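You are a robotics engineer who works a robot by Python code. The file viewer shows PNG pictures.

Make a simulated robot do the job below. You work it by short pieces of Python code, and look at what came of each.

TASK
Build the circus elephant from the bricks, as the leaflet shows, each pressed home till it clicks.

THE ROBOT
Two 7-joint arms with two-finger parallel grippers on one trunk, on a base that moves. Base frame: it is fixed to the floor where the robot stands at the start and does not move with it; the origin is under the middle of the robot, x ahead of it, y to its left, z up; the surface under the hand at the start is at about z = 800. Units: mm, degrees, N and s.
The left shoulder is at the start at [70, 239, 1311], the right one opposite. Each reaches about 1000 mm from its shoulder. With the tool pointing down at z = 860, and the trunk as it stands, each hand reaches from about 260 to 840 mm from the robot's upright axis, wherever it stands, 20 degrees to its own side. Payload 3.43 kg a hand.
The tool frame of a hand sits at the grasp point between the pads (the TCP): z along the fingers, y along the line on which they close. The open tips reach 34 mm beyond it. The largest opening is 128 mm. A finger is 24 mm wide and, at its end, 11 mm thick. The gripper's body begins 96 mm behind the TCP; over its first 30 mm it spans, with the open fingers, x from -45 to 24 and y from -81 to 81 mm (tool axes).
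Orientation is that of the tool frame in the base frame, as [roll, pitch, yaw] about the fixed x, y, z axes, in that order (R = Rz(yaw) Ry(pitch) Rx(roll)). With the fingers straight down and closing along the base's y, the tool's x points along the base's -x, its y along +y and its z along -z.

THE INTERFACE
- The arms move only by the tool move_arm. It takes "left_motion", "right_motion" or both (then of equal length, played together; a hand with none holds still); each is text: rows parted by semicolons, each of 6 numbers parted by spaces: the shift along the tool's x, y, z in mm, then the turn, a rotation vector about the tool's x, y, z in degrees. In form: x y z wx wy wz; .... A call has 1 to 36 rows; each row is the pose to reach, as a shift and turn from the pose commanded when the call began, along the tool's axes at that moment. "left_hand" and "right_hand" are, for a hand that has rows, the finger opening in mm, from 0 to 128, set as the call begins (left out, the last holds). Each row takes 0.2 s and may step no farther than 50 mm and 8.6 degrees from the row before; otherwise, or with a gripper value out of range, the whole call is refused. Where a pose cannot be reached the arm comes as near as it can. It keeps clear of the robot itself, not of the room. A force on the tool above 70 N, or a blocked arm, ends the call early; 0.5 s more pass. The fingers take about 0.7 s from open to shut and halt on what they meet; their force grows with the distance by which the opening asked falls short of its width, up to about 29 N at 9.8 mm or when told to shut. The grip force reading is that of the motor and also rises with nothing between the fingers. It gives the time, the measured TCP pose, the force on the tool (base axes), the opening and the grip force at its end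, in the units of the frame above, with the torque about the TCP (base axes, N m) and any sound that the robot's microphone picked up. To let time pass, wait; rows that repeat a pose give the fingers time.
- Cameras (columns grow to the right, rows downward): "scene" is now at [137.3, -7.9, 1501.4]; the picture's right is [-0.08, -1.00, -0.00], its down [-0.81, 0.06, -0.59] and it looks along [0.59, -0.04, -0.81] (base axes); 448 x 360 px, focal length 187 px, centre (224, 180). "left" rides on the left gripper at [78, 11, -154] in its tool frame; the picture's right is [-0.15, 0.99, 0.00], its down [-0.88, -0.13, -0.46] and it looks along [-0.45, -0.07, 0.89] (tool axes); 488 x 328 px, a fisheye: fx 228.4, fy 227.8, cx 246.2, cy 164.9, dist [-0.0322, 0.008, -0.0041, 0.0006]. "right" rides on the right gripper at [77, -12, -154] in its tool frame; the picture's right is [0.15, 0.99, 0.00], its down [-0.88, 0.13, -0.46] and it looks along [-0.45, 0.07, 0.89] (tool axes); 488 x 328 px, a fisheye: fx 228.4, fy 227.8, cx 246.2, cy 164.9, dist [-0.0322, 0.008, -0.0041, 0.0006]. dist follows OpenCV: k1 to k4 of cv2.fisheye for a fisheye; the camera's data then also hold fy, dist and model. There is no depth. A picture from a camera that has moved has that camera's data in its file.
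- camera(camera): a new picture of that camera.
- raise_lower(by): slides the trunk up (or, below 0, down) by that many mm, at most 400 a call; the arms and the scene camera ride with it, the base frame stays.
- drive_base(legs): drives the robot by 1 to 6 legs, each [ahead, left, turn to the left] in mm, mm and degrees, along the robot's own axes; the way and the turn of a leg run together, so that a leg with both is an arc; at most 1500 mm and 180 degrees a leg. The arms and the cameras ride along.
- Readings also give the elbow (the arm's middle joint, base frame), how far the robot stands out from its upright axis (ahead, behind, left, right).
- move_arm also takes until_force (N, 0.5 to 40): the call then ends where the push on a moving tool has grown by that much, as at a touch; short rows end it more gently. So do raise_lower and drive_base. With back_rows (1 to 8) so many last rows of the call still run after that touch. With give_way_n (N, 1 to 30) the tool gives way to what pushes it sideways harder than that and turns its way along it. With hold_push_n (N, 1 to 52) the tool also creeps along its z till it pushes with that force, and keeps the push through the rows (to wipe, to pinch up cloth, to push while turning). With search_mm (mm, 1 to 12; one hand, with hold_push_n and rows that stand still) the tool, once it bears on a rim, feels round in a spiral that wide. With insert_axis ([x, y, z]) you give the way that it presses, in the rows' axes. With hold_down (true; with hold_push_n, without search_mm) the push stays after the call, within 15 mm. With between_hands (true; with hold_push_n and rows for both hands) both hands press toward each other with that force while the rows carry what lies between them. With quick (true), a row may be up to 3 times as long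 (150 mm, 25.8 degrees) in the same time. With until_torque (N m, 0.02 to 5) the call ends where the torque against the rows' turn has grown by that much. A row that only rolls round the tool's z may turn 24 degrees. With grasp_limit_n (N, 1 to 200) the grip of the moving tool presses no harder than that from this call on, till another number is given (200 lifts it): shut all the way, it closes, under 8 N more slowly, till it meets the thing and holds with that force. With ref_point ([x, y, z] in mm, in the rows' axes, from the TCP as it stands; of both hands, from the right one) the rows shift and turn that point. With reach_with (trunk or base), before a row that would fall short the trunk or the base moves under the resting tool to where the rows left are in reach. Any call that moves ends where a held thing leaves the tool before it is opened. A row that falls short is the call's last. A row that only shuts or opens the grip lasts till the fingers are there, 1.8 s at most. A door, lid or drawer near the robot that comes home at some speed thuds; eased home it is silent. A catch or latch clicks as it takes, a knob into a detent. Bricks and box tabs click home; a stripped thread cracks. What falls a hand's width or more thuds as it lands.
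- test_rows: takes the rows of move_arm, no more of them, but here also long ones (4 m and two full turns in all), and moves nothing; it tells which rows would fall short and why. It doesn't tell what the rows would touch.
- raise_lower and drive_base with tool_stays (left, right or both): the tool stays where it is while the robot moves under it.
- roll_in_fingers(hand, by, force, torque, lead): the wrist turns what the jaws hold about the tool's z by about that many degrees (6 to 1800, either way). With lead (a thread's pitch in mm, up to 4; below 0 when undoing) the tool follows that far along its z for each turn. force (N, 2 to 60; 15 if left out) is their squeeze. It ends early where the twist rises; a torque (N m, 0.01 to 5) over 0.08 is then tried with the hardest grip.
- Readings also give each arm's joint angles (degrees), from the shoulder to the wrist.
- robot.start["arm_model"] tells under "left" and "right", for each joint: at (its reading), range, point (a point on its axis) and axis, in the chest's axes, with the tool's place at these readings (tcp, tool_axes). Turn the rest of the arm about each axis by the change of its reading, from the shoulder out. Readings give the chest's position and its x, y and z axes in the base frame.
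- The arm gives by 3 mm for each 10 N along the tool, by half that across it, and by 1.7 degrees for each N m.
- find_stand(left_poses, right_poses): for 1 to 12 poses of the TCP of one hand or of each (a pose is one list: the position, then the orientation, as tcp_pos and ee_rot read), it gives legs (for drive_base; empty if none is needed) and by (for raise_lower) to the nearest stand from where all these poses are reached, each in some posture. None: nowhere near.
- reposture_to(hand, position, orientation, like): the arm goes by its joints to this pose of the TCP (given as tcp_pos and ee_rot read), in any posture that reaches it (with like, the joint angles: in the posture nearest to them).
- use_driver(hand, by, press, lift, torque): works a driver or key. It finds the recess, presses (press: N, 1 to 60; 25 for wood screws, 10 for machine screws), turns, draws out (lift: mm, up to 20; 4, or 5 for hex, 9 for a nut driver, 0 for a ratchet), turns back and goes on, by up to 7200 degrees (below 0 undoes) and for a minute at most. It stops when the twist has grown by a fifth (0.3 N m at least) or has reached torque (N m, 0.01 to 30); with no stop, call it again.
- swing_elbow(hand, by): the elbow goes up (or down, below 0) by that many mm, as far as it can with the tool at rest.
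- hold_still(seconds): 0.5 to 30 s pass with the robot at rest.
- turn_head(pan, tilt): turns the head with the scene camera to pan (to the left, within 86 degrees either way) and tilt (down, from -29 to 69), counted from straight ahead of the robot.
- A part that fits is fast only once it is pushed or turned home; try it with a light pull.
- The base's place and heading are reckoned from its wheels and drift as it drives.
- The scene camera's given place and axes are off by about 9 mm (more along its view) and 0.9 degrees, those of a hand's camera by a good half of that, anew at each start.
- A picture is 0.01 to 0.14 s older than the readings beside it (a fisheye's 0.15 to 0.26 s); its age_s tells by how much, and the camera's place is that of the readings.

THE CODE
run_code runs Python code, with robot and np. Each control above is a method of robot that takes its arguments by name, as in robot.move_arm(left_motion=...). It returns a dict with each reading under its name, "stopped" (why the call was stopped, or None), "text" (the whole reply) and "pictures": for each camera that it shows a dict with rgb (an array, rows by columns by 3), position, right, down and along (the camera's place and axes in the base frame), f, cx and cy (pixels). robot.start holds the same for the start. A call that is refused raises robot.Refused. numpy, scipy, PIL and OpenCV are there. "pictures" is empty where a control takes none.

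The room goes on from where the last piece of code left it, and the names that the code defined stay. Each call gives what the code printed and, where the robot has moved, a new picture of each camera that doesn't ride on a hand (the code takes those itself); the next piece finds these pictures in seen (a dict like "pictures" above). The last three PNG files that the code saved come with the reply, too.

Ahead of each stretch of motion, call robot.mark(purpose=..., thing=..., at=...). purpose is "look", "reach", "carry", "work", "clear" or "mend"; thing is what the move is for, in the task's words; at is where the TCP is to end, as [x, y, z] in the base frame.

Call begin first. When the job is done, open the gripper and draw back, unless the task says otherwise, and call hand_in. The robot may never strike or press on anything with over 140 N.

Request:
begin()

```text
The code runs in /workdir/runs/start0.
time_s: 0.0
left_tcp_pos: [732.6, 70.0, 1012.1]
left_ee_rot: [179.9, 0.0, 180.0]
left_wrist_force: [0.2, 0.3, -0.4]
left_wrist_torque: [-0.03, 0.0, 0.0]
left_opening: 128.0
left_grip_force: 0.0
left_joint angles: [62.3, 3.5, -39.1, 65.6, 39.6, -114.6, 37.1]
left_elbow: [463.6, 245.5, 1132.3]
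right_tcp_pos: [458.8, -248.9, 1013.1]
right_ee_rot: [180.0, -0.1, 180.0]
right_wrist_force: [0.4, -0.7, -0.3]
right_wrist_torque: [0.01, -0.01, 0.0]
right_opening: 128.1
right_grip_force: 0.0
right_joint angles: [55.1, 49.1, -56.5, 130.5, 76.0, -108.2, 72.5]
right_elbow: [324.7, -544.2, 1155.0]
trunk travel left (down, up): [-791.0, 149.0]
robot x, y, heading: [2.0, 2.3, -0.1]
stands out: [789.0, 299.0, 327.0, 629.0]
chest position: [6.9, -0.6, 1310.1]
chest axes: [[1.0, 0.0, -0.0043], [0.0, 1.0, 0.0012], [0.0043, -0.0012, 1.0]]
head pan, tilt: [-4.4, 53.7]
at 0 s; pictures: scene
```

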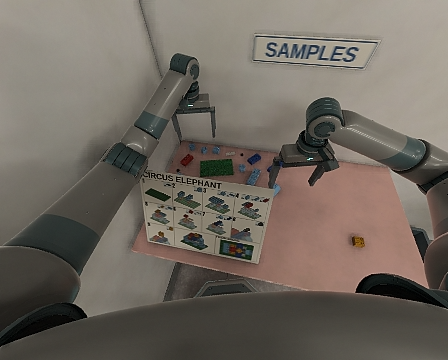

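```python
from PIL import Image
import json
print(robot.start.keys())
print(json.dumps(robot.start['arm_model'],default=str)[:3000])
def save(p,name,s=3):
    im=Image.fromarray(np.asarray(p['rgb']).astype(np.uint8))
    im=im.resize((im.width*s,im.height*s),Image.BICUBIC); im.save(name)
P={}
for c in ['scene','left','right']:
    r=robot.camera(camera=c)
    P[c]=r['pictures'][c]
    print(c,{k:v for k,v in P[c].items() if k!='rgb'})
    save(P[c],c+'0.png')
```

```text
dict_keys(['stopped', 'text', 'time_s', 'left_tcp_pos', 'left_ee_rot', 'left_wrist_force', 'left_wrist_torque', 'left_opening', 'left_grip_force', 'left_joint angles', 'left_elbow', 'right_tcp_pos', 'right_ee_rot', 'right_wrist_force', 'right_wrist_torque', 'right_opening', 'right_grip_force', 'right_joint angles', 'right_elbow', 'trunk travel left (down, up)', 'robot x, y, heading', 'stands out', 'chest position', 'chest axes', 'head pan, tilt', 'pictures', 'arm_model'])
{"left": {"at": [62.32, 3.55, -39.11, 65.65, 39.64, -114.6, 37.09], "range": [[-66.0, 170.0], [-23.0, 147.0], [-147.0, 147.0], [2.0, 144.0], [-164.0, 164.0], [-115.0, 115.0], [-172.0, 172.0]], "point": [[64.3, 164.8, 0.5], [64.3, 241.0, 0.4], [178.2, 248.8, -58.7], [456.6, 246.7, -174.7], [555.5, 198.0, -152.0], [720.8, 72.6, -55.4], [721.3, 72.6, -110.4]], "axis": [[0.0, -1.0, 0.0012], [0.4607, 0.001, 0.8876], [-0.8859, -0.0613, 0.4599], [-0.248, -0.7751, -0.5811], [-0.7225, 0.5476, -0.4221], [-0.6027, -0.7979, -0.0036], [-0.0073, 0.001, 1.0]], "slides": [false, false, false, false, false, false, false], "tcp": [722.6, 72.4, -291.3], "tool_axes": [[-1.0, -0.0004, -0.0073], [-0.0004, 1.0, -0.001], [0.0073, -0.001, -1.0]]}, "right": {"at": [55.11, 49.08, -56.55, 130.48, 76.04, -108.21, 72.46], "range": [[-66.0, 170.0], [-23.0, 147.0], [-147.0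, 147.0], [2.0, 144.0], [-164.0, 164.0], [-115.0, 115.0], [-172.0, 172.0]], "point": [[64.3, -161.8, 0.8], [64.3, -237.9, 0.9], [133.6, -335.1, -46.8], [322.3, -544.0, -155.1], [383.8, -453.5, -128.6], [448.6, -246.0, -56.9], [449.1, -246.1, -111.9]], "axis": [[0.0, -1.0, 0.0012], [-0.5684, -0.0009, -0.8228], [0.5389, -0.7561, -0.3714], [0.1315, -0.36, 0.9236], [0.2831, 0.9066, 0.313], [0.9537, -0.3007, 0.0082], [0.008, -0.0018, -1.0]], "slides": [false, false, false, false, false, false, false], "tcp": [450.5, -246.5, -292.9], "tool_axes": [[-1.0, -0.0008, -0.008], [-0.0008, 1.0, -0.0019], [0.008, -0.0018, -1.0]]}}
scene {'position': array([ 137.3,   -7.9, 1501.4]), 'right': array([-7.660e-02, -9.971e-01, -8.000e-04]), 'down': array([-0.8057,  0.0624, -0.5891]), 'along': array([ 0.5874, -0.0445, -0.8081]), 'f': 186.9, 'cx': 224.0, 'cy': 180.0, 'age_s': 0.03}
left {'position': array([ 653.5,   79.8, 1166.1]), 'right': array([0.1457, 0.9893, 0.0012]), 'down': array([ 0.8817, -0.1303,  0.4535]), 'along': array([ 0.4488, -0.0651, -0.8912]), 'f': 228.4, 'cx': 246.2, 'cy': 164.9, 'fy': 227.8, 'dist': array([-0.0322,  0.008 , -0.0041,  0.0006]), 'model': 'fisheye', 'age_s': 0.198}
right {'position': array([ 381.2, -261.9, 1168. ]), 'right': array([-0.1483,  0.9889,  0.0013]), 'down': array([0.8808, 0.1314, 0.4548]), 'along': array([ 0.4497,  0.0686, -0.8906]), 'f': 228.4, 'cx': 246.2, 'cy': 164.9, 'fy': 227.8, 'dist': array([-0.0322,  0.008 , -0.0041,  0.0006]), 'model': 'fisheye', 'age_s': 0.194}
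at 0 s; pictures: scene0.png, left0.png, right0.png
```

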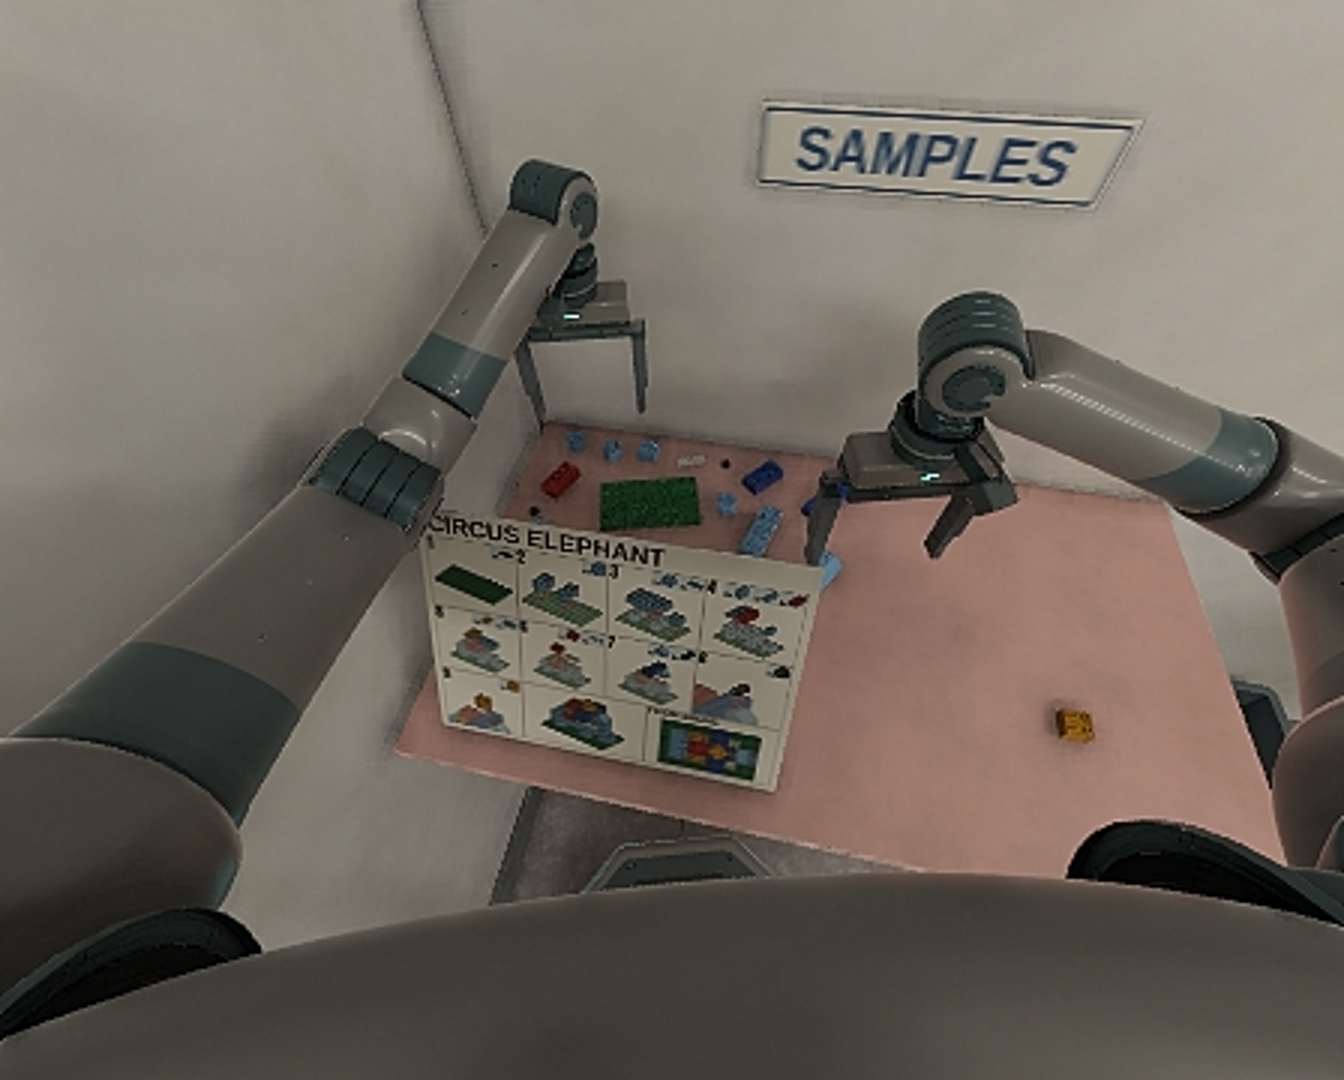

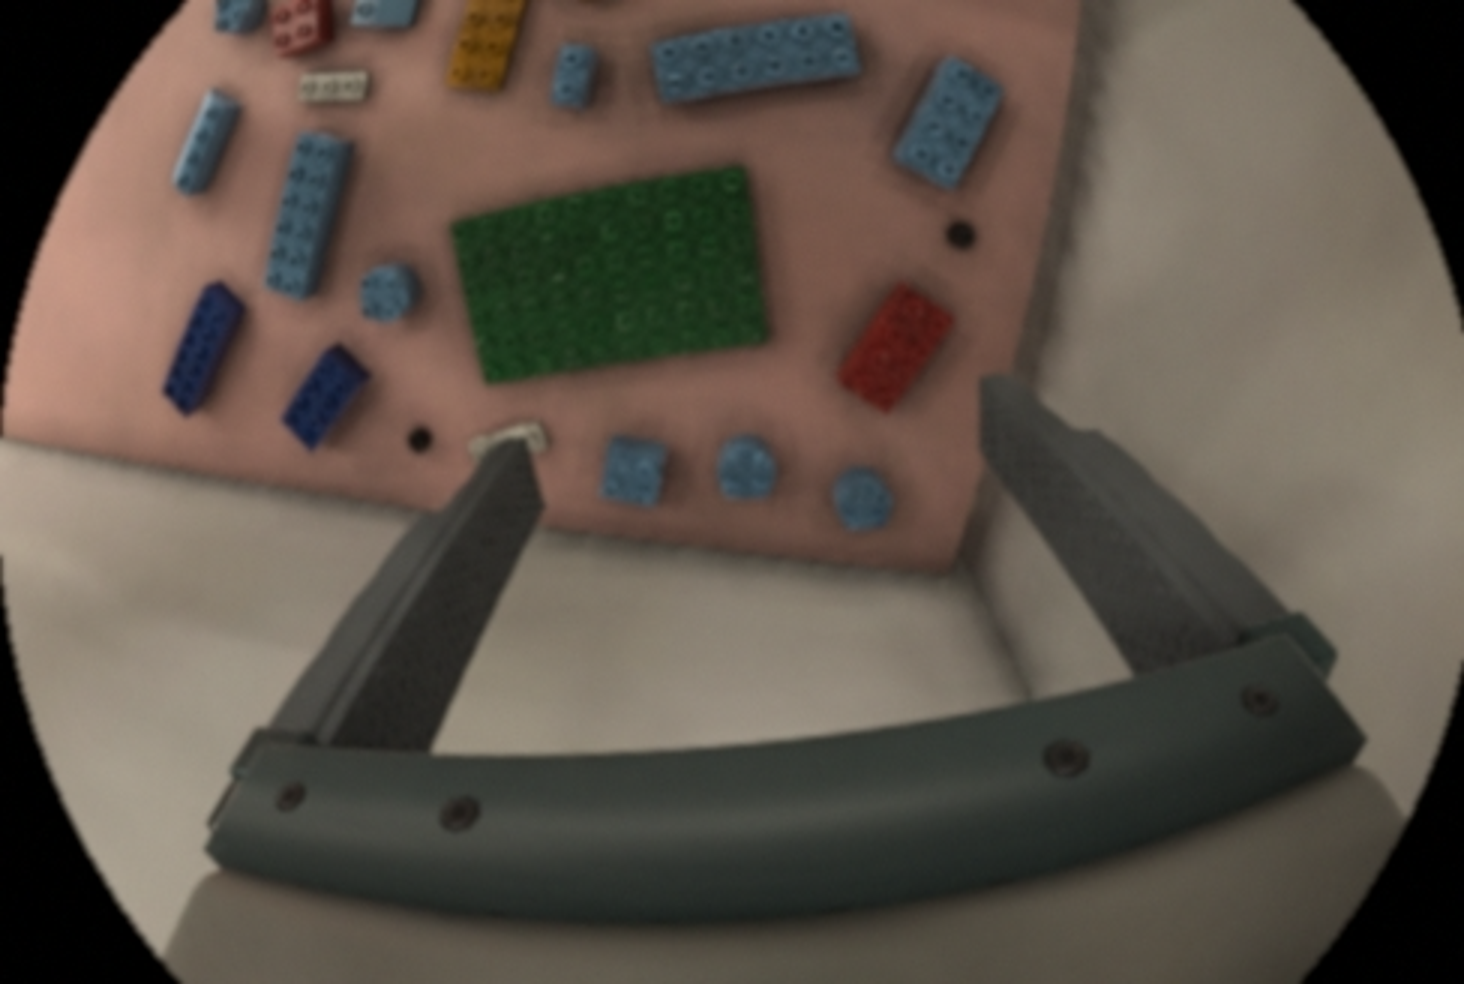

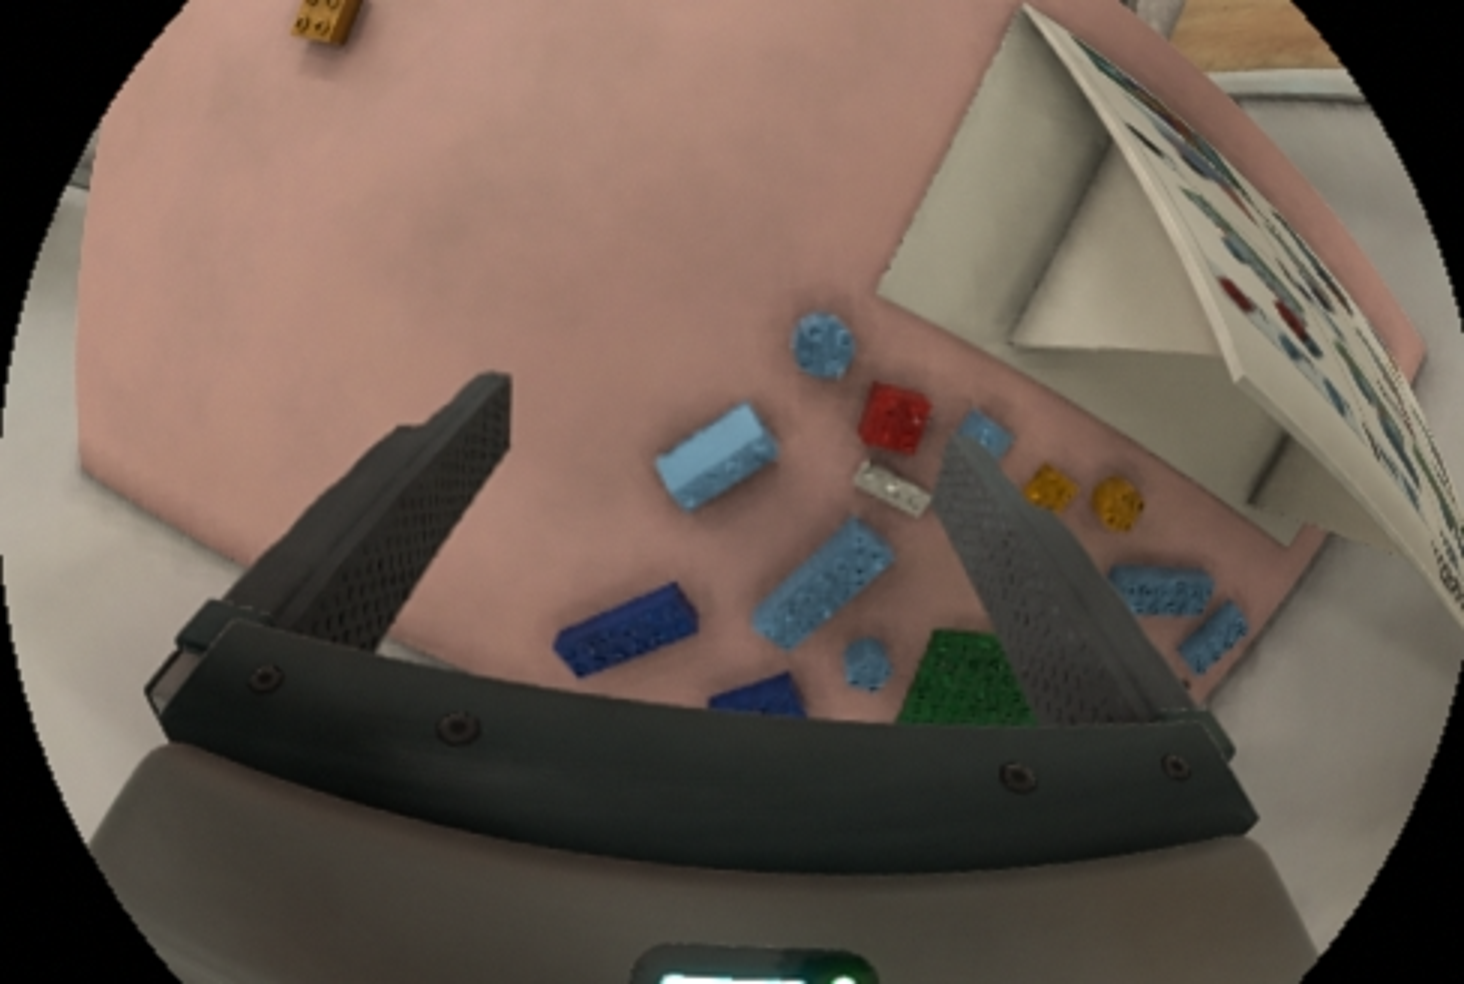

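```python
import cv2
from scipy.spatial.transform import Rotation as Rot
def ray(p,u,v):
    x=(u-p['cx'])/p['f']; y=(v-p['cy'])/p.get('fy',p['f'])
    if p.get('model')=='fisheye':
        td=np.hypot(x,y); k=p['dist']; t=td
        for _ in range(10):
            t=td/(1+k[0]*t**2+k[1]*t**4+k[2]*t**6+k[3]*t**8)
        s=np.sin(t)/max(td,1e-9); d=np.array([x*s,y*s,np.cos(t)])
    else:
        d=np.array([x,y,1.]); d/=np.linalg.norm(d)
    return d[0]*np.array(p['right'])+d[1]*np.array(p['down'])+d[2]*np.array(p['along'])
def hit(p,u,v,z=800):
    d=ray(p,u,v); o=np.array(p['position']); return o+d*(z-o[2])/d[2]
def proj(p,X):
    X=np.asarray(X,float); D=X-np.array(p['position'])
    x=D@np.array(p['right']); y=D@np.array(p['down']); z=D@np.array(p['along'])
    if p.get('model')=='fisheye':
        r=np.hypot(x,y); t=np.arctan2(r,z); k=p['dist']
        td=t*(1+k[0]*t**2+k[1]*t**4+k[2]*t**6+k[3]*t**8); s=td/np.maximum(r,1e-9)
        return np.stack([p['cx']+p['f']*x*s,p['cy']+p['fy']*y*s],-1)
    return np.stack([p['cx']+p['f']*x/z,p['cy']+p['f']*y/z],-1)
def avg(c,n=6):
    ps=[robot.camera(camera=c)['pictures'][c] for _ in range(n)]
    p=dict(ps[-1]); p['rgb']=np.mean([np.asarray(q['rgb'],float) for q in ps],0); return p
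def crop(p,box,name,s=6):
    im=Image.fromarray(np.clip(p['rgb'],0,255).astype(np.uint8)).crop(box)
    im.resize((im.width*s,im.height*s),Image.LANCZOS).save(name)
S0=avg('scene',8)
crop(S0,(130,130,290,275),'a.png',8)
s=S0
for n,(u,v) in dict(bl=(147,241),br=(259,264),tabL=(132,251),tabfarL=(181,141),tabfarR=(389,167),tabnearR=(425,290),orange=(358,241)).items(): print(n,hit(s,u,v).round())
# triangulate top-right corner of the leaflet
def tri(obs):
    A=np.zeros((3,3)); b=np.zeros(3)
    for p,u,v in obs:
        d=ray(p,u,v); M=np.eye(3)-np.outer(d,d); A+=M; b+=M@np.array(p['position'])
    return np.linalg.solve(A,b)
print(tri([(s,274,190),(P['right'],1238/3,378/3)]))
print(tri([(s,259,264),(P['right'],1025/3,5/3)]))
print(hit(P['right'],878/3,294/3),hit(P['right'],1290/3,545/3))
```

```text
bl [387. 263. 800.]
br [ 275. -141.  800.]
tabL [354. 312. 800.]
tabfarL [929. 168. 800.]
tabfarR [ 663. -857.  800.]
tabnearR [ 156. -663.  800.]
orange [ 326. -526.  800.]
[ 397.99923022 -165.86799356 1073.13540059]
[ 263.60377483 -135.83467065  842.51240675]
[ 433.54458794 -176.46649308  800.        ] [545.41338633 237.2860008  800.        ]
at 0 s; pictures: a.png
```

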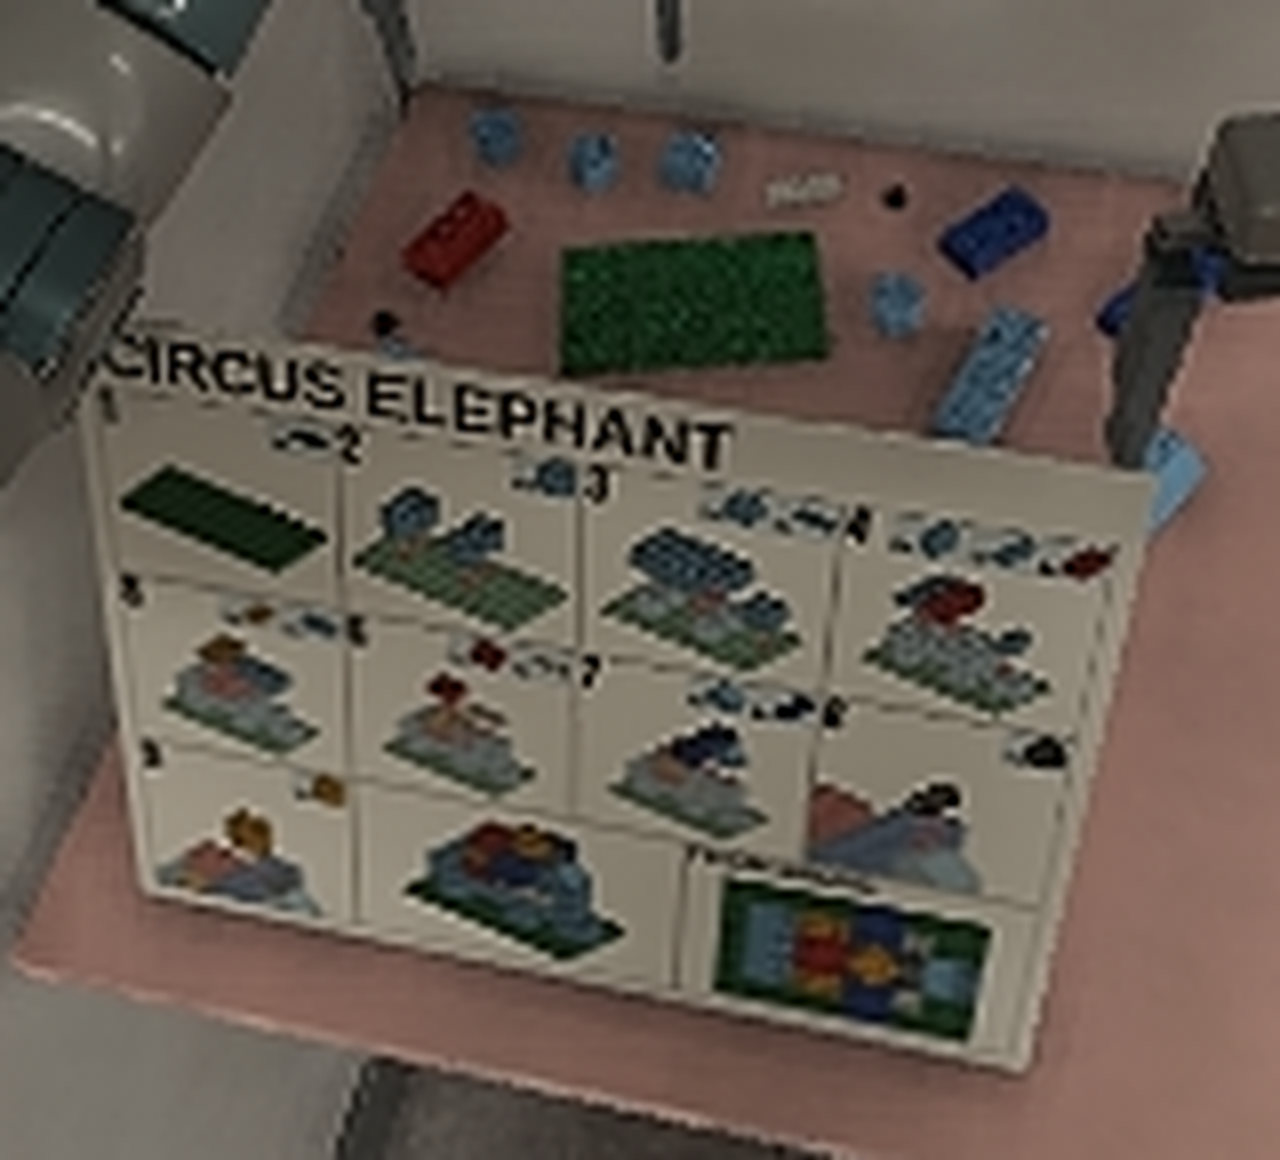

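```python
def ortho(p,x0,x1,y0,y1,z=810,s=3,grid=50):
    xs=np.arange(x1,x0,-1/s); ys=np.arange(y1,y0,-1/s)
    Y,X=np.meshgrid(ys,xs); W=np.stack([X,Y,np.full_like(X,z)],-1)
    uv=proj(p,W).astype(np.float32)
    im=cv2.remap(np.asarray(p['rgb'],np.float32),uv[...,0]-0.5*0,uv[...,1]-0.5*0,cv2.INTER_CUBIC)
    im=np.clip(im,0,255).astype(np.uint8).copy()
    if grid:
        for x in range(int(np.ceil(x0/grid))*grid,int(x1),grid):
            r=int((x1-x)*s); cv2.line(im,(0,r),(12,r),(255,255,0),1); cv2.putText(im,str(x),(14,r+4),0,0.45,(255,255,0),1)
            for y in range(int(np.ceil(y0/grid))*grid,int(y1),grid):
                cv2.drawMarker(im,(int((y1-y)*s),r),(255,255,0),0,6,1)
        for y in range(int(np.ceil(y0/grid))*grid,int(y1),grid):
            c=int((y1-y)*s); cv2.putText(im,str(y),(c-12,14),0,0.45,(255,255,0),1)
    return im
L0=avg('left',8); R0=avg('right',8)
def gam(im,g=0.7): return (255*(np.clip(im,0,255)/255.)**g).astype(np.uint8)
Image.fromarray(gam(ortho(L0,440,940,-340,300,s=2.2))).save('a.png')
Image.fromarray(gam(ortho(R0,400,900,-380,260,s=2.2))).save('b.png')
```

```text
at 0 s; pictures: a.png, b.png
```

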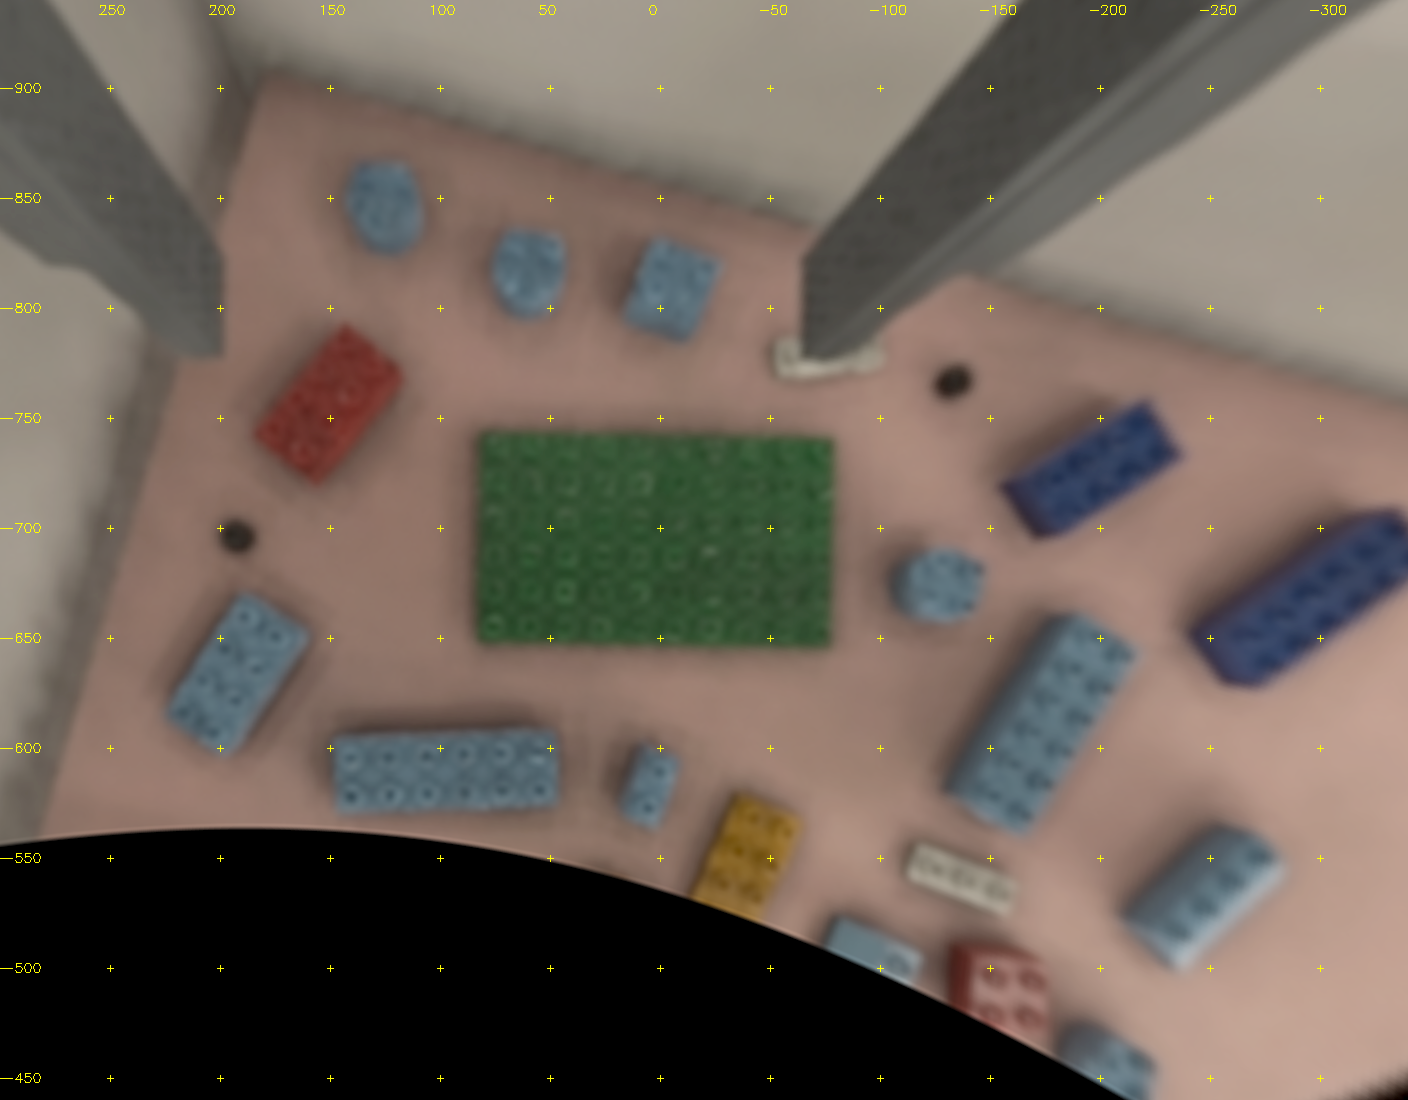

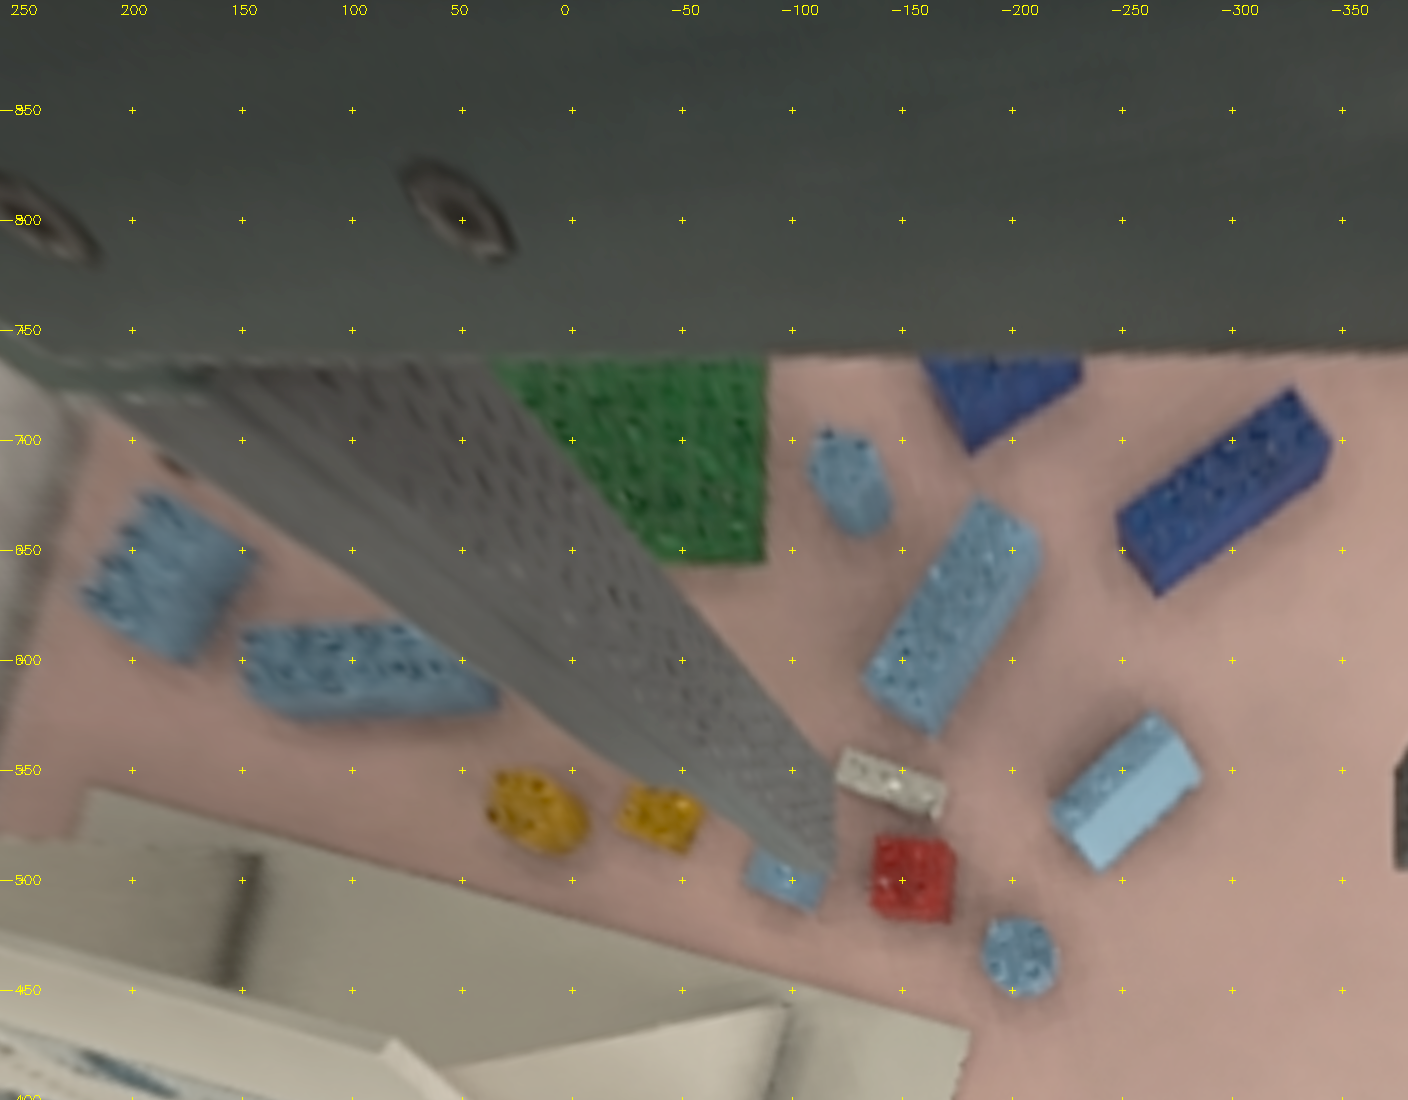

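```python
from scipy.spatial.transform import Slerp
ST=dict(robot.start)
def upd(r):
    for k,v in r.items():
        if k!='pictures': ST[k]=v
    return r
def RM(rpy): return Rot.from_euler('xyz',rpy,degrees=True).as_matrix()
def RPY(M): return Rot.from_matrix(M).as_euler('xyz',degrees=True)
def cur(h): return np.array(ST[h+'_tcp_pos'],float),RM(ST[h+'_ee_rot'])
def rowstr(p0,R0,poses):
    out=[]
    for p,R in poses:
        d=R0.T@(np.array(p)-p0); w=Rot.from_matrix(R0.T@R).as_rotvec(degrees=True)
        out.append(' '.join('%.2f'%a for a in list(d)+list(w)))
    return '; '.join(out)
CAM={'left':np.array([78,11,-154.]),'right':np.array([77,-12,-154.])}
# leaflet frame
Lbr=np.array([275,-141,803.]); Lh=np.array([0.267,0.964,0]); Lu=np.array([0.408,-0.113,0.906]); Ln=np.cross(Lu,Lh); print(Ln)
def viewpose(a,b,d,tilt=0,side=0):
    Q=Lbr+a*Lh+b*Lu; C=Q+d*Ln
    z=-Ln; x=-Lu; y=np.cross(z,x); R=np.stack([x,y,z],1)
    R=R@Rot.from_euler('y',tilt,degrees=True).as_matrix()@Rot.from_euler('x',side,degrees=True).as_matrix()
    return C-R@CAM['right'],R
p0,R0_=cur('right')
for back,up in [(0,0),(0,149),(150,149),(250,149)]:
  for a,b in [(105,150),(315,150)]:
    p,R=viewpose(a,b,215,tilt=10)
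    t=robot.test_rows(right_motion=rowstr(p0,R0_,[(p+[back,0,-up],R)]))
    print(back,up,a,b,p.round(),RPY(R).round(),t['text'][:400])
```

```text
[-0.873384  0.241902  0.423483]
0 0 105 150 [ 344.  -39. 1005.] [-180.   55.  165.] right hand would fall short: row 1 (row 1: joint 4 at its end (1 is at the shoulder); short by 174.0 mm and 42.0 degrees; the last pose is in reach with the trunk moved by 100.0 mm; with reach_with the robot looks for a place from which the rows are in reach)
0 0 315 150 [ 400.  164. 1005.] [-180.   55.  165.] right hand would fall short: row 1 (row 1: joint 2, 6 at its end (1 is at the shoulder); short by 34.0 mm and 5.0 degrees; the last pose is in reach with the trunk moved by -400.0 mm; with reach_with the robot looks for a place from which the rows are in reach)
0 149 105 150 [ 344.  -39. 1005.] [-180.   55.  165.] right hand would fall short: row 1 (row 1: joint 4 at its end (1 is at the shoulder); short by 185.0 mm and 37.0 degrees; another posture of the arm reaches the last pose; with reach_with the robot looks for a place from which the rows are in reach)
0 149 315 150 [ 400.  164. 1005.] [-180.   55.  165.] right hand would fall short: row 1 (row 1: the arm would meet the robot's body; short by 16.0 mm and 2.0 degrees; the last pose is in reach with the trunk moved by -550.0 mm; with reach_with the robot looks for a place from which the rows are in reach)
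150 149 105 150 [ 344.  -39. 1005.] [-180.   55.  165.] every row is in reach
150 149 315 150 [ 400.  164. 1005.] [-180.   55.  165.] every row is in reach
250 149 105 150 [ 344.  -39. 1005.] [-180.   55.  165.] every row is in reach
250 149 315 150 [ 400.  164. 1005.] [-180.   55.  165.] every row is in reach
at 0 s; pictures: scene
```

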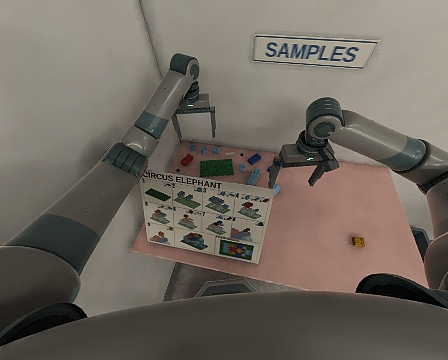

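```python
robot.mark(purpose='look',thing='leaflet',at=[259,-249,1153])
r=upd(robot.raise_lower(by=140)); print(r['text'])
L1=avg('left',6); R1=avg('right',6)
r=upd(robot.drive_base(legs=[[-200,0,0]])); print(r['text'])
L2=avg('left',6); R2=avg('right',6); S2=avg('scene',4)
save(L2,'a.png'); save(R2,'b.png')
```

```text
time_s: 2.3
left_tcp_pos: [730.5, 70.9, 1152.3]
left_ee_rot: [179.9, 0.0, 180.0]
left_wrist_force: [0.1, -0.8, -0.2]
left_wrist_torque: [0.01, 0.02, -0.01]
left_opening: 128.0
left_grip_force: 0.1
left_joint angles: [62.2, 3.6, -39.2, 65.7, 39.7, -114.5, 37.2]
left_elbow: [462.3, 246.7, 1270.6]
right_tcp_pos: [459.3, -248.9, 1151.8]
right_ee_rot: [179.9, -0.2, 180.0]
right_wrist_force: [0.4, 0.0, -0.4]
right_wrist_torque: [-0.02, 0.0, 0.01]
right_opening: 128.1
right_grip_force: 0.1
right_joint angles: [54.8, 49.1, -56.5, 130.4, 75.9, -108.1, 72.3]
right_elbow: [328.1, -544.2, 1292.0]
trunk travel left (down, up): [-931.0, 9.0]
robot x, y, heading: [2.0, 2.3, -0.1]
stands out: [789.0, 299.0, 327.0, 629.0]
chest position: [5.3, -2.0, 1451.3]
chest axes: [[1.0, 0.0, -0.004], [0.0, 1.0, 0.0011], [0.004, -0.0011, 1.0]]
head pan, tilt: [-4.4, 53.6]
time_s: 4.8
left_tcp_pos: [533.1, 74.8, 1153.1]
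left_ee_rot: [179.9, -0.1, -179.9]
left_wrist_force: [-0.4, 0.2, 0.2]
left_wrist_torque: [0.03, 0.01, -0.01]
left_opening: 128.0
left_grip_force: 0.0
left_joint angles: [62.2, 3.6, -39.2, 65.9, 39.7, -114.7, 37.2]
left_elbow: [260.3, 248.5, 1272.0]
right_tcp_pos: [262.0, -245.0, 1151.6]
right_ee_rot: [179.9, -0.1, -179.7]
right_wrist_force: [-0.2, 0.3, -0.1]
right_wrist_torque: [0.01, -0.02, -0.02]
right_opening: 128.1
right_grip_force: 0.0
right_joint angles: [54.9, 49.1, -56.4, 130.5, 76.0, -108.2, 72.4]
right_elbow: [130.1, -544.2, 1291.6]
trunk travel left (down, up): [-932.0, 8.0]
robot x, y, heading: [-200.4, 1.3, 0.1]
stands out: [790.0, 299.0, 327.0, 629.0]
chest position: [-192.8, 0.1, 1451.8]
chest axes: [[1.0, 0.0027, -0.0048], [-0.0027, 1.0, 0.0012], [0.0048, -0.0012, 1.0]]
head pan, tilt: [-4.4, 53.7]
at 5 s; pictures: scene, a.png, b.png
```

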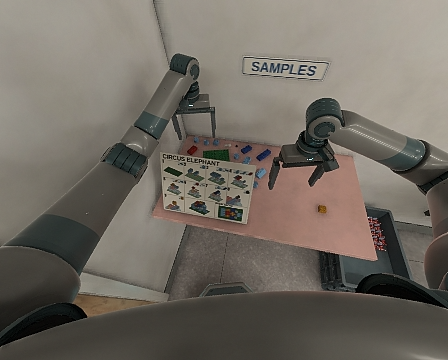

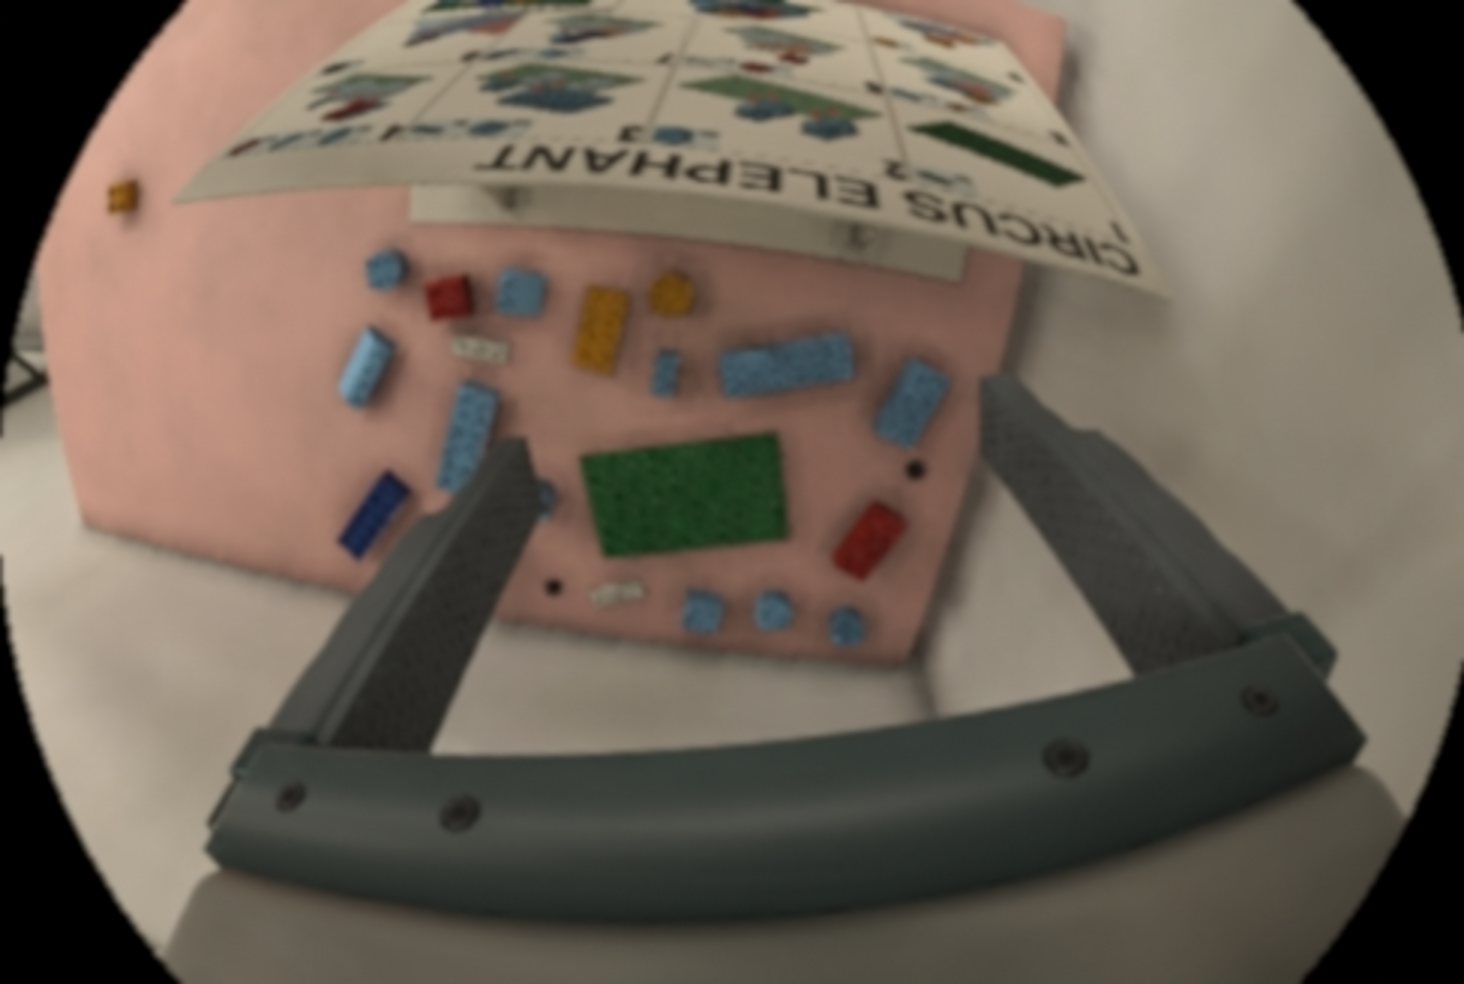

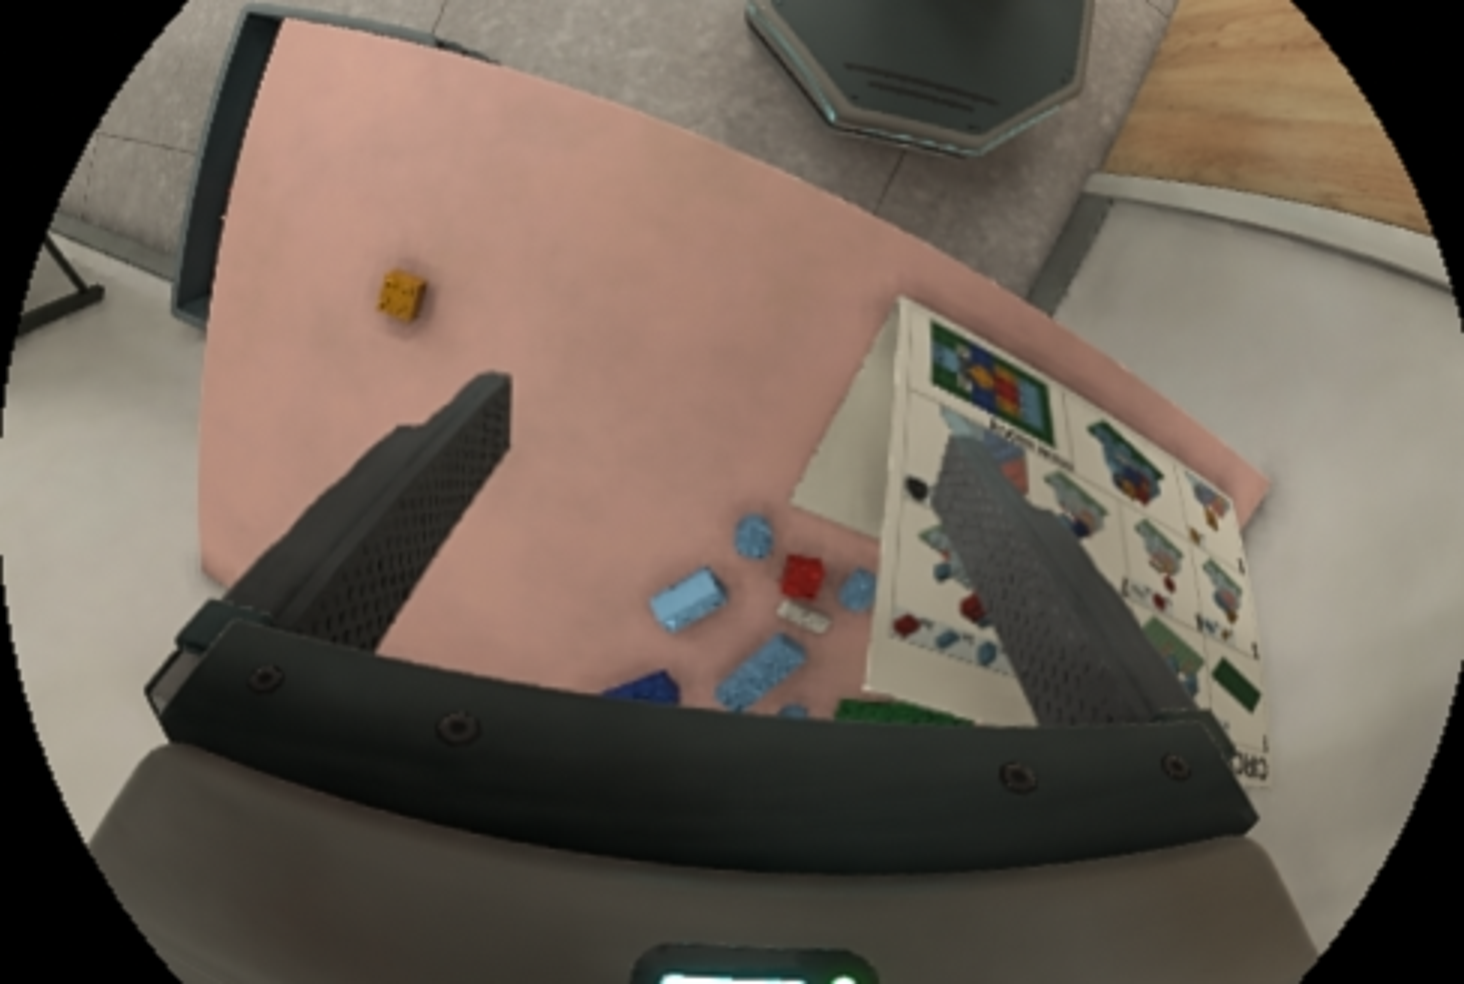

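```python
def t3(*a): return tri([(p,u/3-0.33,v/3-0.33) for p,u,v in a])
TR=t3((R2,865,690),(L2,172,203),(R0,1238,378),(S0,274*3,190*3)); TL=t3((R2,1270,787),(L2,1168,298),(S2,160*3,153*3))
BR=t3((R2,900,298),(R0,1025,5),(S0,259*3,264*3),(S2,248.5*3,223.5*3)); BL=t3((S0,147*3,241*3),(S2,163.5*3,209*3),(L2,1003,42))
print(TR,TL,BR,BL, hit(R2,300,99),np.linalg.norm(TR-TL),np.linalg.norm(TR-BR))
AM=robot.start['arm_model']
def fk(h,q,st=None):
    st=st or ST; m=AM[h]; Rr=np.eye(3); t=np.zeros(3); pts=[]; axs=[]
    for i in range(7):
        pt=np.array(m['point'][i]); ax=np.array(m['axis'][i]); ax=ax/np.linalg.norm(ax)
        pts.append(Rr@pt+t); axs.append(Rr@ax)
        Ri=Rot.from_rotvec(ax*np.radians(q[i]-m['at'][i])).as_matrix()
        t=Rr@(pt-Ri@pt)+t; Rr=Rr@Ri
    C=np.array(st['chest axes']).T; c=np.array(st['chest position'])
    tcp=C@(Rr@np.array(m['tcp'])+t)+c; Rt=C@Rr@np.array(m['tool_axes']).T
    return tcp,Rt,np.array(pts)@C.T+c,np.array(axs)@C.T
for h in ['left','right']:
    a=fk(h,ST[h+'_joint angles']); print(a[0],RPY(a[1]),a[2][3],a[2][5])
def ik(h,q,p,R,st=None,it=30):
    q=np.array(q,float); rg=np.array(AM[h]['range'])
    for _ in range(it):
        t,Rt,pts,axs=fk(h,q,st)
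        e=np.r_[p-t,300*Rot.from_matrix(R@Rt.T).as_rotvec()]
        if np.linalg.norm(e)<0.05: break
        J=np.r_[np.cross(axs,t-pts).T,300*axs.T]
        free=np.ones(7)
        for k in range(3):
            Jf=J*free; dq=np.degrees(Jf.T@np.linalg.solve(Jf@Jf.T+25*np.eye(6),e))
            bad=((q<=rg[:,0]+1e-6)&(dq<0))|((q>=rg[:,1]-1e-6)&(dq>0))
            if not bad.any(): break
            free[bad]=0
        dq*=min(1,10/np.abs(dq).max()); q=np.clip(q+dq,rg[:,0],rg[:,1])
    return q,np.linalg.norm(e)
```

```text
[ 396.7883391  -163.6782497  1070.64365868] [ 506.97669464  230.70531985 1076.20743031] [ 260.50593001 -136.19758038  846.63505833] [371.03451971 256.50019483 850.78827765] [ 252.7119919  -122.55235504  800.        ] 409.5251264363954 263.64357614893885
[ 527.05860261   74.62277803 1156.46317315] [ 1.79931482e+02  9.86331678e-02 -1.79880463e+02] [ 261.90534116  248.57603219 1274.35765233] [ 526.57476995   74.30279034 1392.37230515]
[ 256.53353782 -244.92548634 1155.81388397] [ 1.79967139e+02  1.33342236e-01 -1.79806411e+02] [ 129.56980108 -542.98135655 1293.69845186] [ 255.97237076 -245.00004169 1391.82427438]
at 5 s; pictures: none, as the robot has not moved
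```

```python
from scipy.interpolate import PchipInterpolator, CubicSpline
Lbr=BR.copy(); Lh=(BL-BR+TL-TR); Lh/=np.linalg.norm(Lh); Lu=(TR-BR+TL-BL); Lu-=Lh*(Lu@Lh); Lu/=np.linalg.norm(Lu); Ln=np.cross(Lu,Lh)
def path(p0,R0,wps,vmax=42,wmax=7.5,nmin=2,ease=True):
    """smooth rows through waypoints [(p,R)...]"""
    Ps=[p0]+[np.array(w[0],float) for w in wps]; Rs=[R0]+[w[1] for w in wps]
    seg=[max(np.linalg.norm(Ps[i+1]-Ps[i])/vmax,np.degrees(Rot.from_matrix(Rs[i].T@Rs[i+1]).magnitude())/wmax,1e-3) for i in range(len(wps))]
    s=np.r_[0,np.cumsum(seg)]
    fp=PchipInterpolator(s,np.array(Ps)); sl=Slerp(s,Rot.from_matrix(np.array(Rs)))
    n=max(nmin,int(np.ceil(s[-1]))+(1 if ease else 0))
    while True:
        w=np.ones(n)
        if ease and n>=3: w[0]=0.55; w[-1]=0.4
        if ease and n>=6: w[-2]=0.8
        t=np.minimum(np.cumsum(w)/w.sum()*s[-1],s[-1])
        pp=fp(t); RR=sl(t)
        dp=np.linalg.norm(np.diff(np.r_[[p0],pp],axis=0),axis=1).max()
        al=Rot.concatenate([Rot.from_matrix(R0),RR]); dr=np.degrees((al[:-1].inv()*al[1:]).magnitude()).max()
        if dp<=min(49,vmax*1.15) and dr<=8.4: break
        n+=1
    return [(pp[i],RR[i].as_matrix()) for i in range(n)]
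def handpts(h,op):
    pts=[]
    for sy in (-1,1):
        for x in (-12,12):
            pts+= [[x,sy*op/2,34],[x,sy*(op/2+11),34],[x,sy*(op/2+17),-30]]
        for x in (-45,24): pts+=[[x,sy*81,-96],[x,sy*81,-126]]
    c=CAM[h]
    for dx in (-10,25):
        for dy in (-28,28):
            for dz in (-35,10): pts.append([c[0]+dx,c[1]+dy,c[2]+dz])
    return np.array(pts,float)
def dleaf(X):
    D=np.atleast_2d(X)-Lbr; a=D@Lh; b=D@Lu; n=D@Ln
    return np.sqrt(n**2+np.maximum(0,np.maximum(-a,a-410))**2+np.maximum(0,np.maximum(-b,b-264))**2)
def check(h,poses,op=128,st=None,q=None):
    q=np.array((st or ST)[h+'_joint angles']) if q is None else q; out=[]
    for p,R in poses:
        q,e=ik(h,q,p,R,st); _,_,pts,_=fk(h,q,st)
        t=np.linspace(0,1,12)[:,None]
        fa=pts[3]*(1-t)+pts[5]*t; ua=pts[1]*(1-t)+pts[3]*t; wr=pts[5]*(1-t)+(p-R[:,2]*140)*t
        out.append([dleaf(p+handpts(h,op)@R.T).min(),dleaf(wr).min()-50,dleaf(fa).min()-55,dleaf(ua).min()-65,e])
    out=np.array(out); return out[:,:4].min(0).round(),out[:,4].max().round(1),q.round(),pts[3].round()
def go(h,wps,op=None,vmax=42,wmax=7.5,ease=True,nmin=2,hold=0,test=False,show=True,**kw):
    p0,R0=cur(h); poses=path(p0,R0,wps,vmax,wmax,nmin,ease); poses+= [poses[-1]]*hold
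    a={h+'_motion':rowstr(p0,R0,poses)}
    if test:
        print(len(poses),'rows',check(h,poses,op if op is not None else ST[h+'_opening']),robot.test_rows(**a)['text'][:300]); return
    if op is not None: a[h+'_hand']=op
    r=upd(robot.move_arm(**a,**kw))
    if show: rep(h,r)
    return r
def rep(h,r):
    known=set(robot.start.keys())
    print('t',r['time_s'],h,r[h+'_tcp_pos'],r[h+'_ee_rot'],'F',r[h+'_wrist_force'],'T',r[h+'_wrist_torque'],'op',r[h+'_opening'],'g',r[h+'_grip_force'],'q',r[h+'_joint angles'],'el',r[h+'_elbow'],'stop',r['stopped'],{k:v for k,v in r.items() if k not in known})
V1=viewpose(105,115,213,tilt=5); print(V1[0],RPY(V1[1]),dleaf(V1[0]+handpts('right',128)@V1[1].T).min())
go('right',[V1],test=True)
```

```text
[ 338.15840316  -38.68494072 1027.55407494] [178.85830659  53.37692219 163.41885831] 17.958535654210237
9 rows (array([ 18., 142., 188., 216.]), np.float64(0.0), array([  45.,   16.,  -91.,  115.,   -7., -111.,   99.]), array([ 172., -327., 1157.])) every row is in reach
at 5 s; pictures: scene
```

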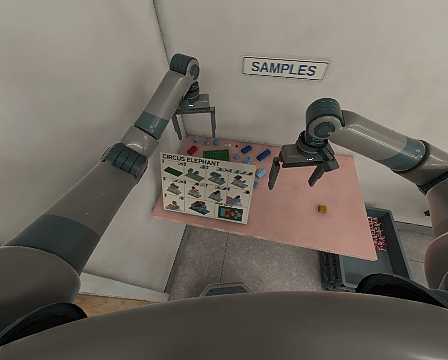

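```python
V1=viewpose(100,115,218,tilt=5)
robot.mark(purpose='look',thing='leaflet',at=V1[0].round().tolist())
go('right',[V1])
A1=avg('right',10)
def leafimg(p,a0,a1,b0,b1,s=4,dn=0):
    A,B=np.meshgrid(np.arange(a1,a0,-1/s),np.arange(b1,b0,-1/s))
    W=Lbr+A[...,None]*Lh+B[...,None]*Lu+dn*Ln
    uv=proj(p,W).astype(np.float32)
    return np.clip(cv2.remap(np.asarray(p['rgb'],np.float32),uv[...,0],uv[...,1],cv2.INTER_LANCZOS4),0,255)
save(A1,'a.png')
Image.fromarray(gam(leafimg(A1,-10,330,-10,270,4.5),0.8)).save('b.png')
```

```text
t 8.0 right [332.5, -42.3, 1031.8] [178.9, 53.4, 163.5] F [0.2, 0.4, -0.2] T [0.02, 0.02, 0.01] op 128.1 g 0.1 q [51.0, 16.4, -97.1, 117.5, -2.3, -113.6, 106.6] el [195.7, -328.3, 1183.0] stop None {"right joints allow a turn about the tool's z of": [130.0, -330.0]}
at 8 s; pictures: scene, a.png, b.png
```

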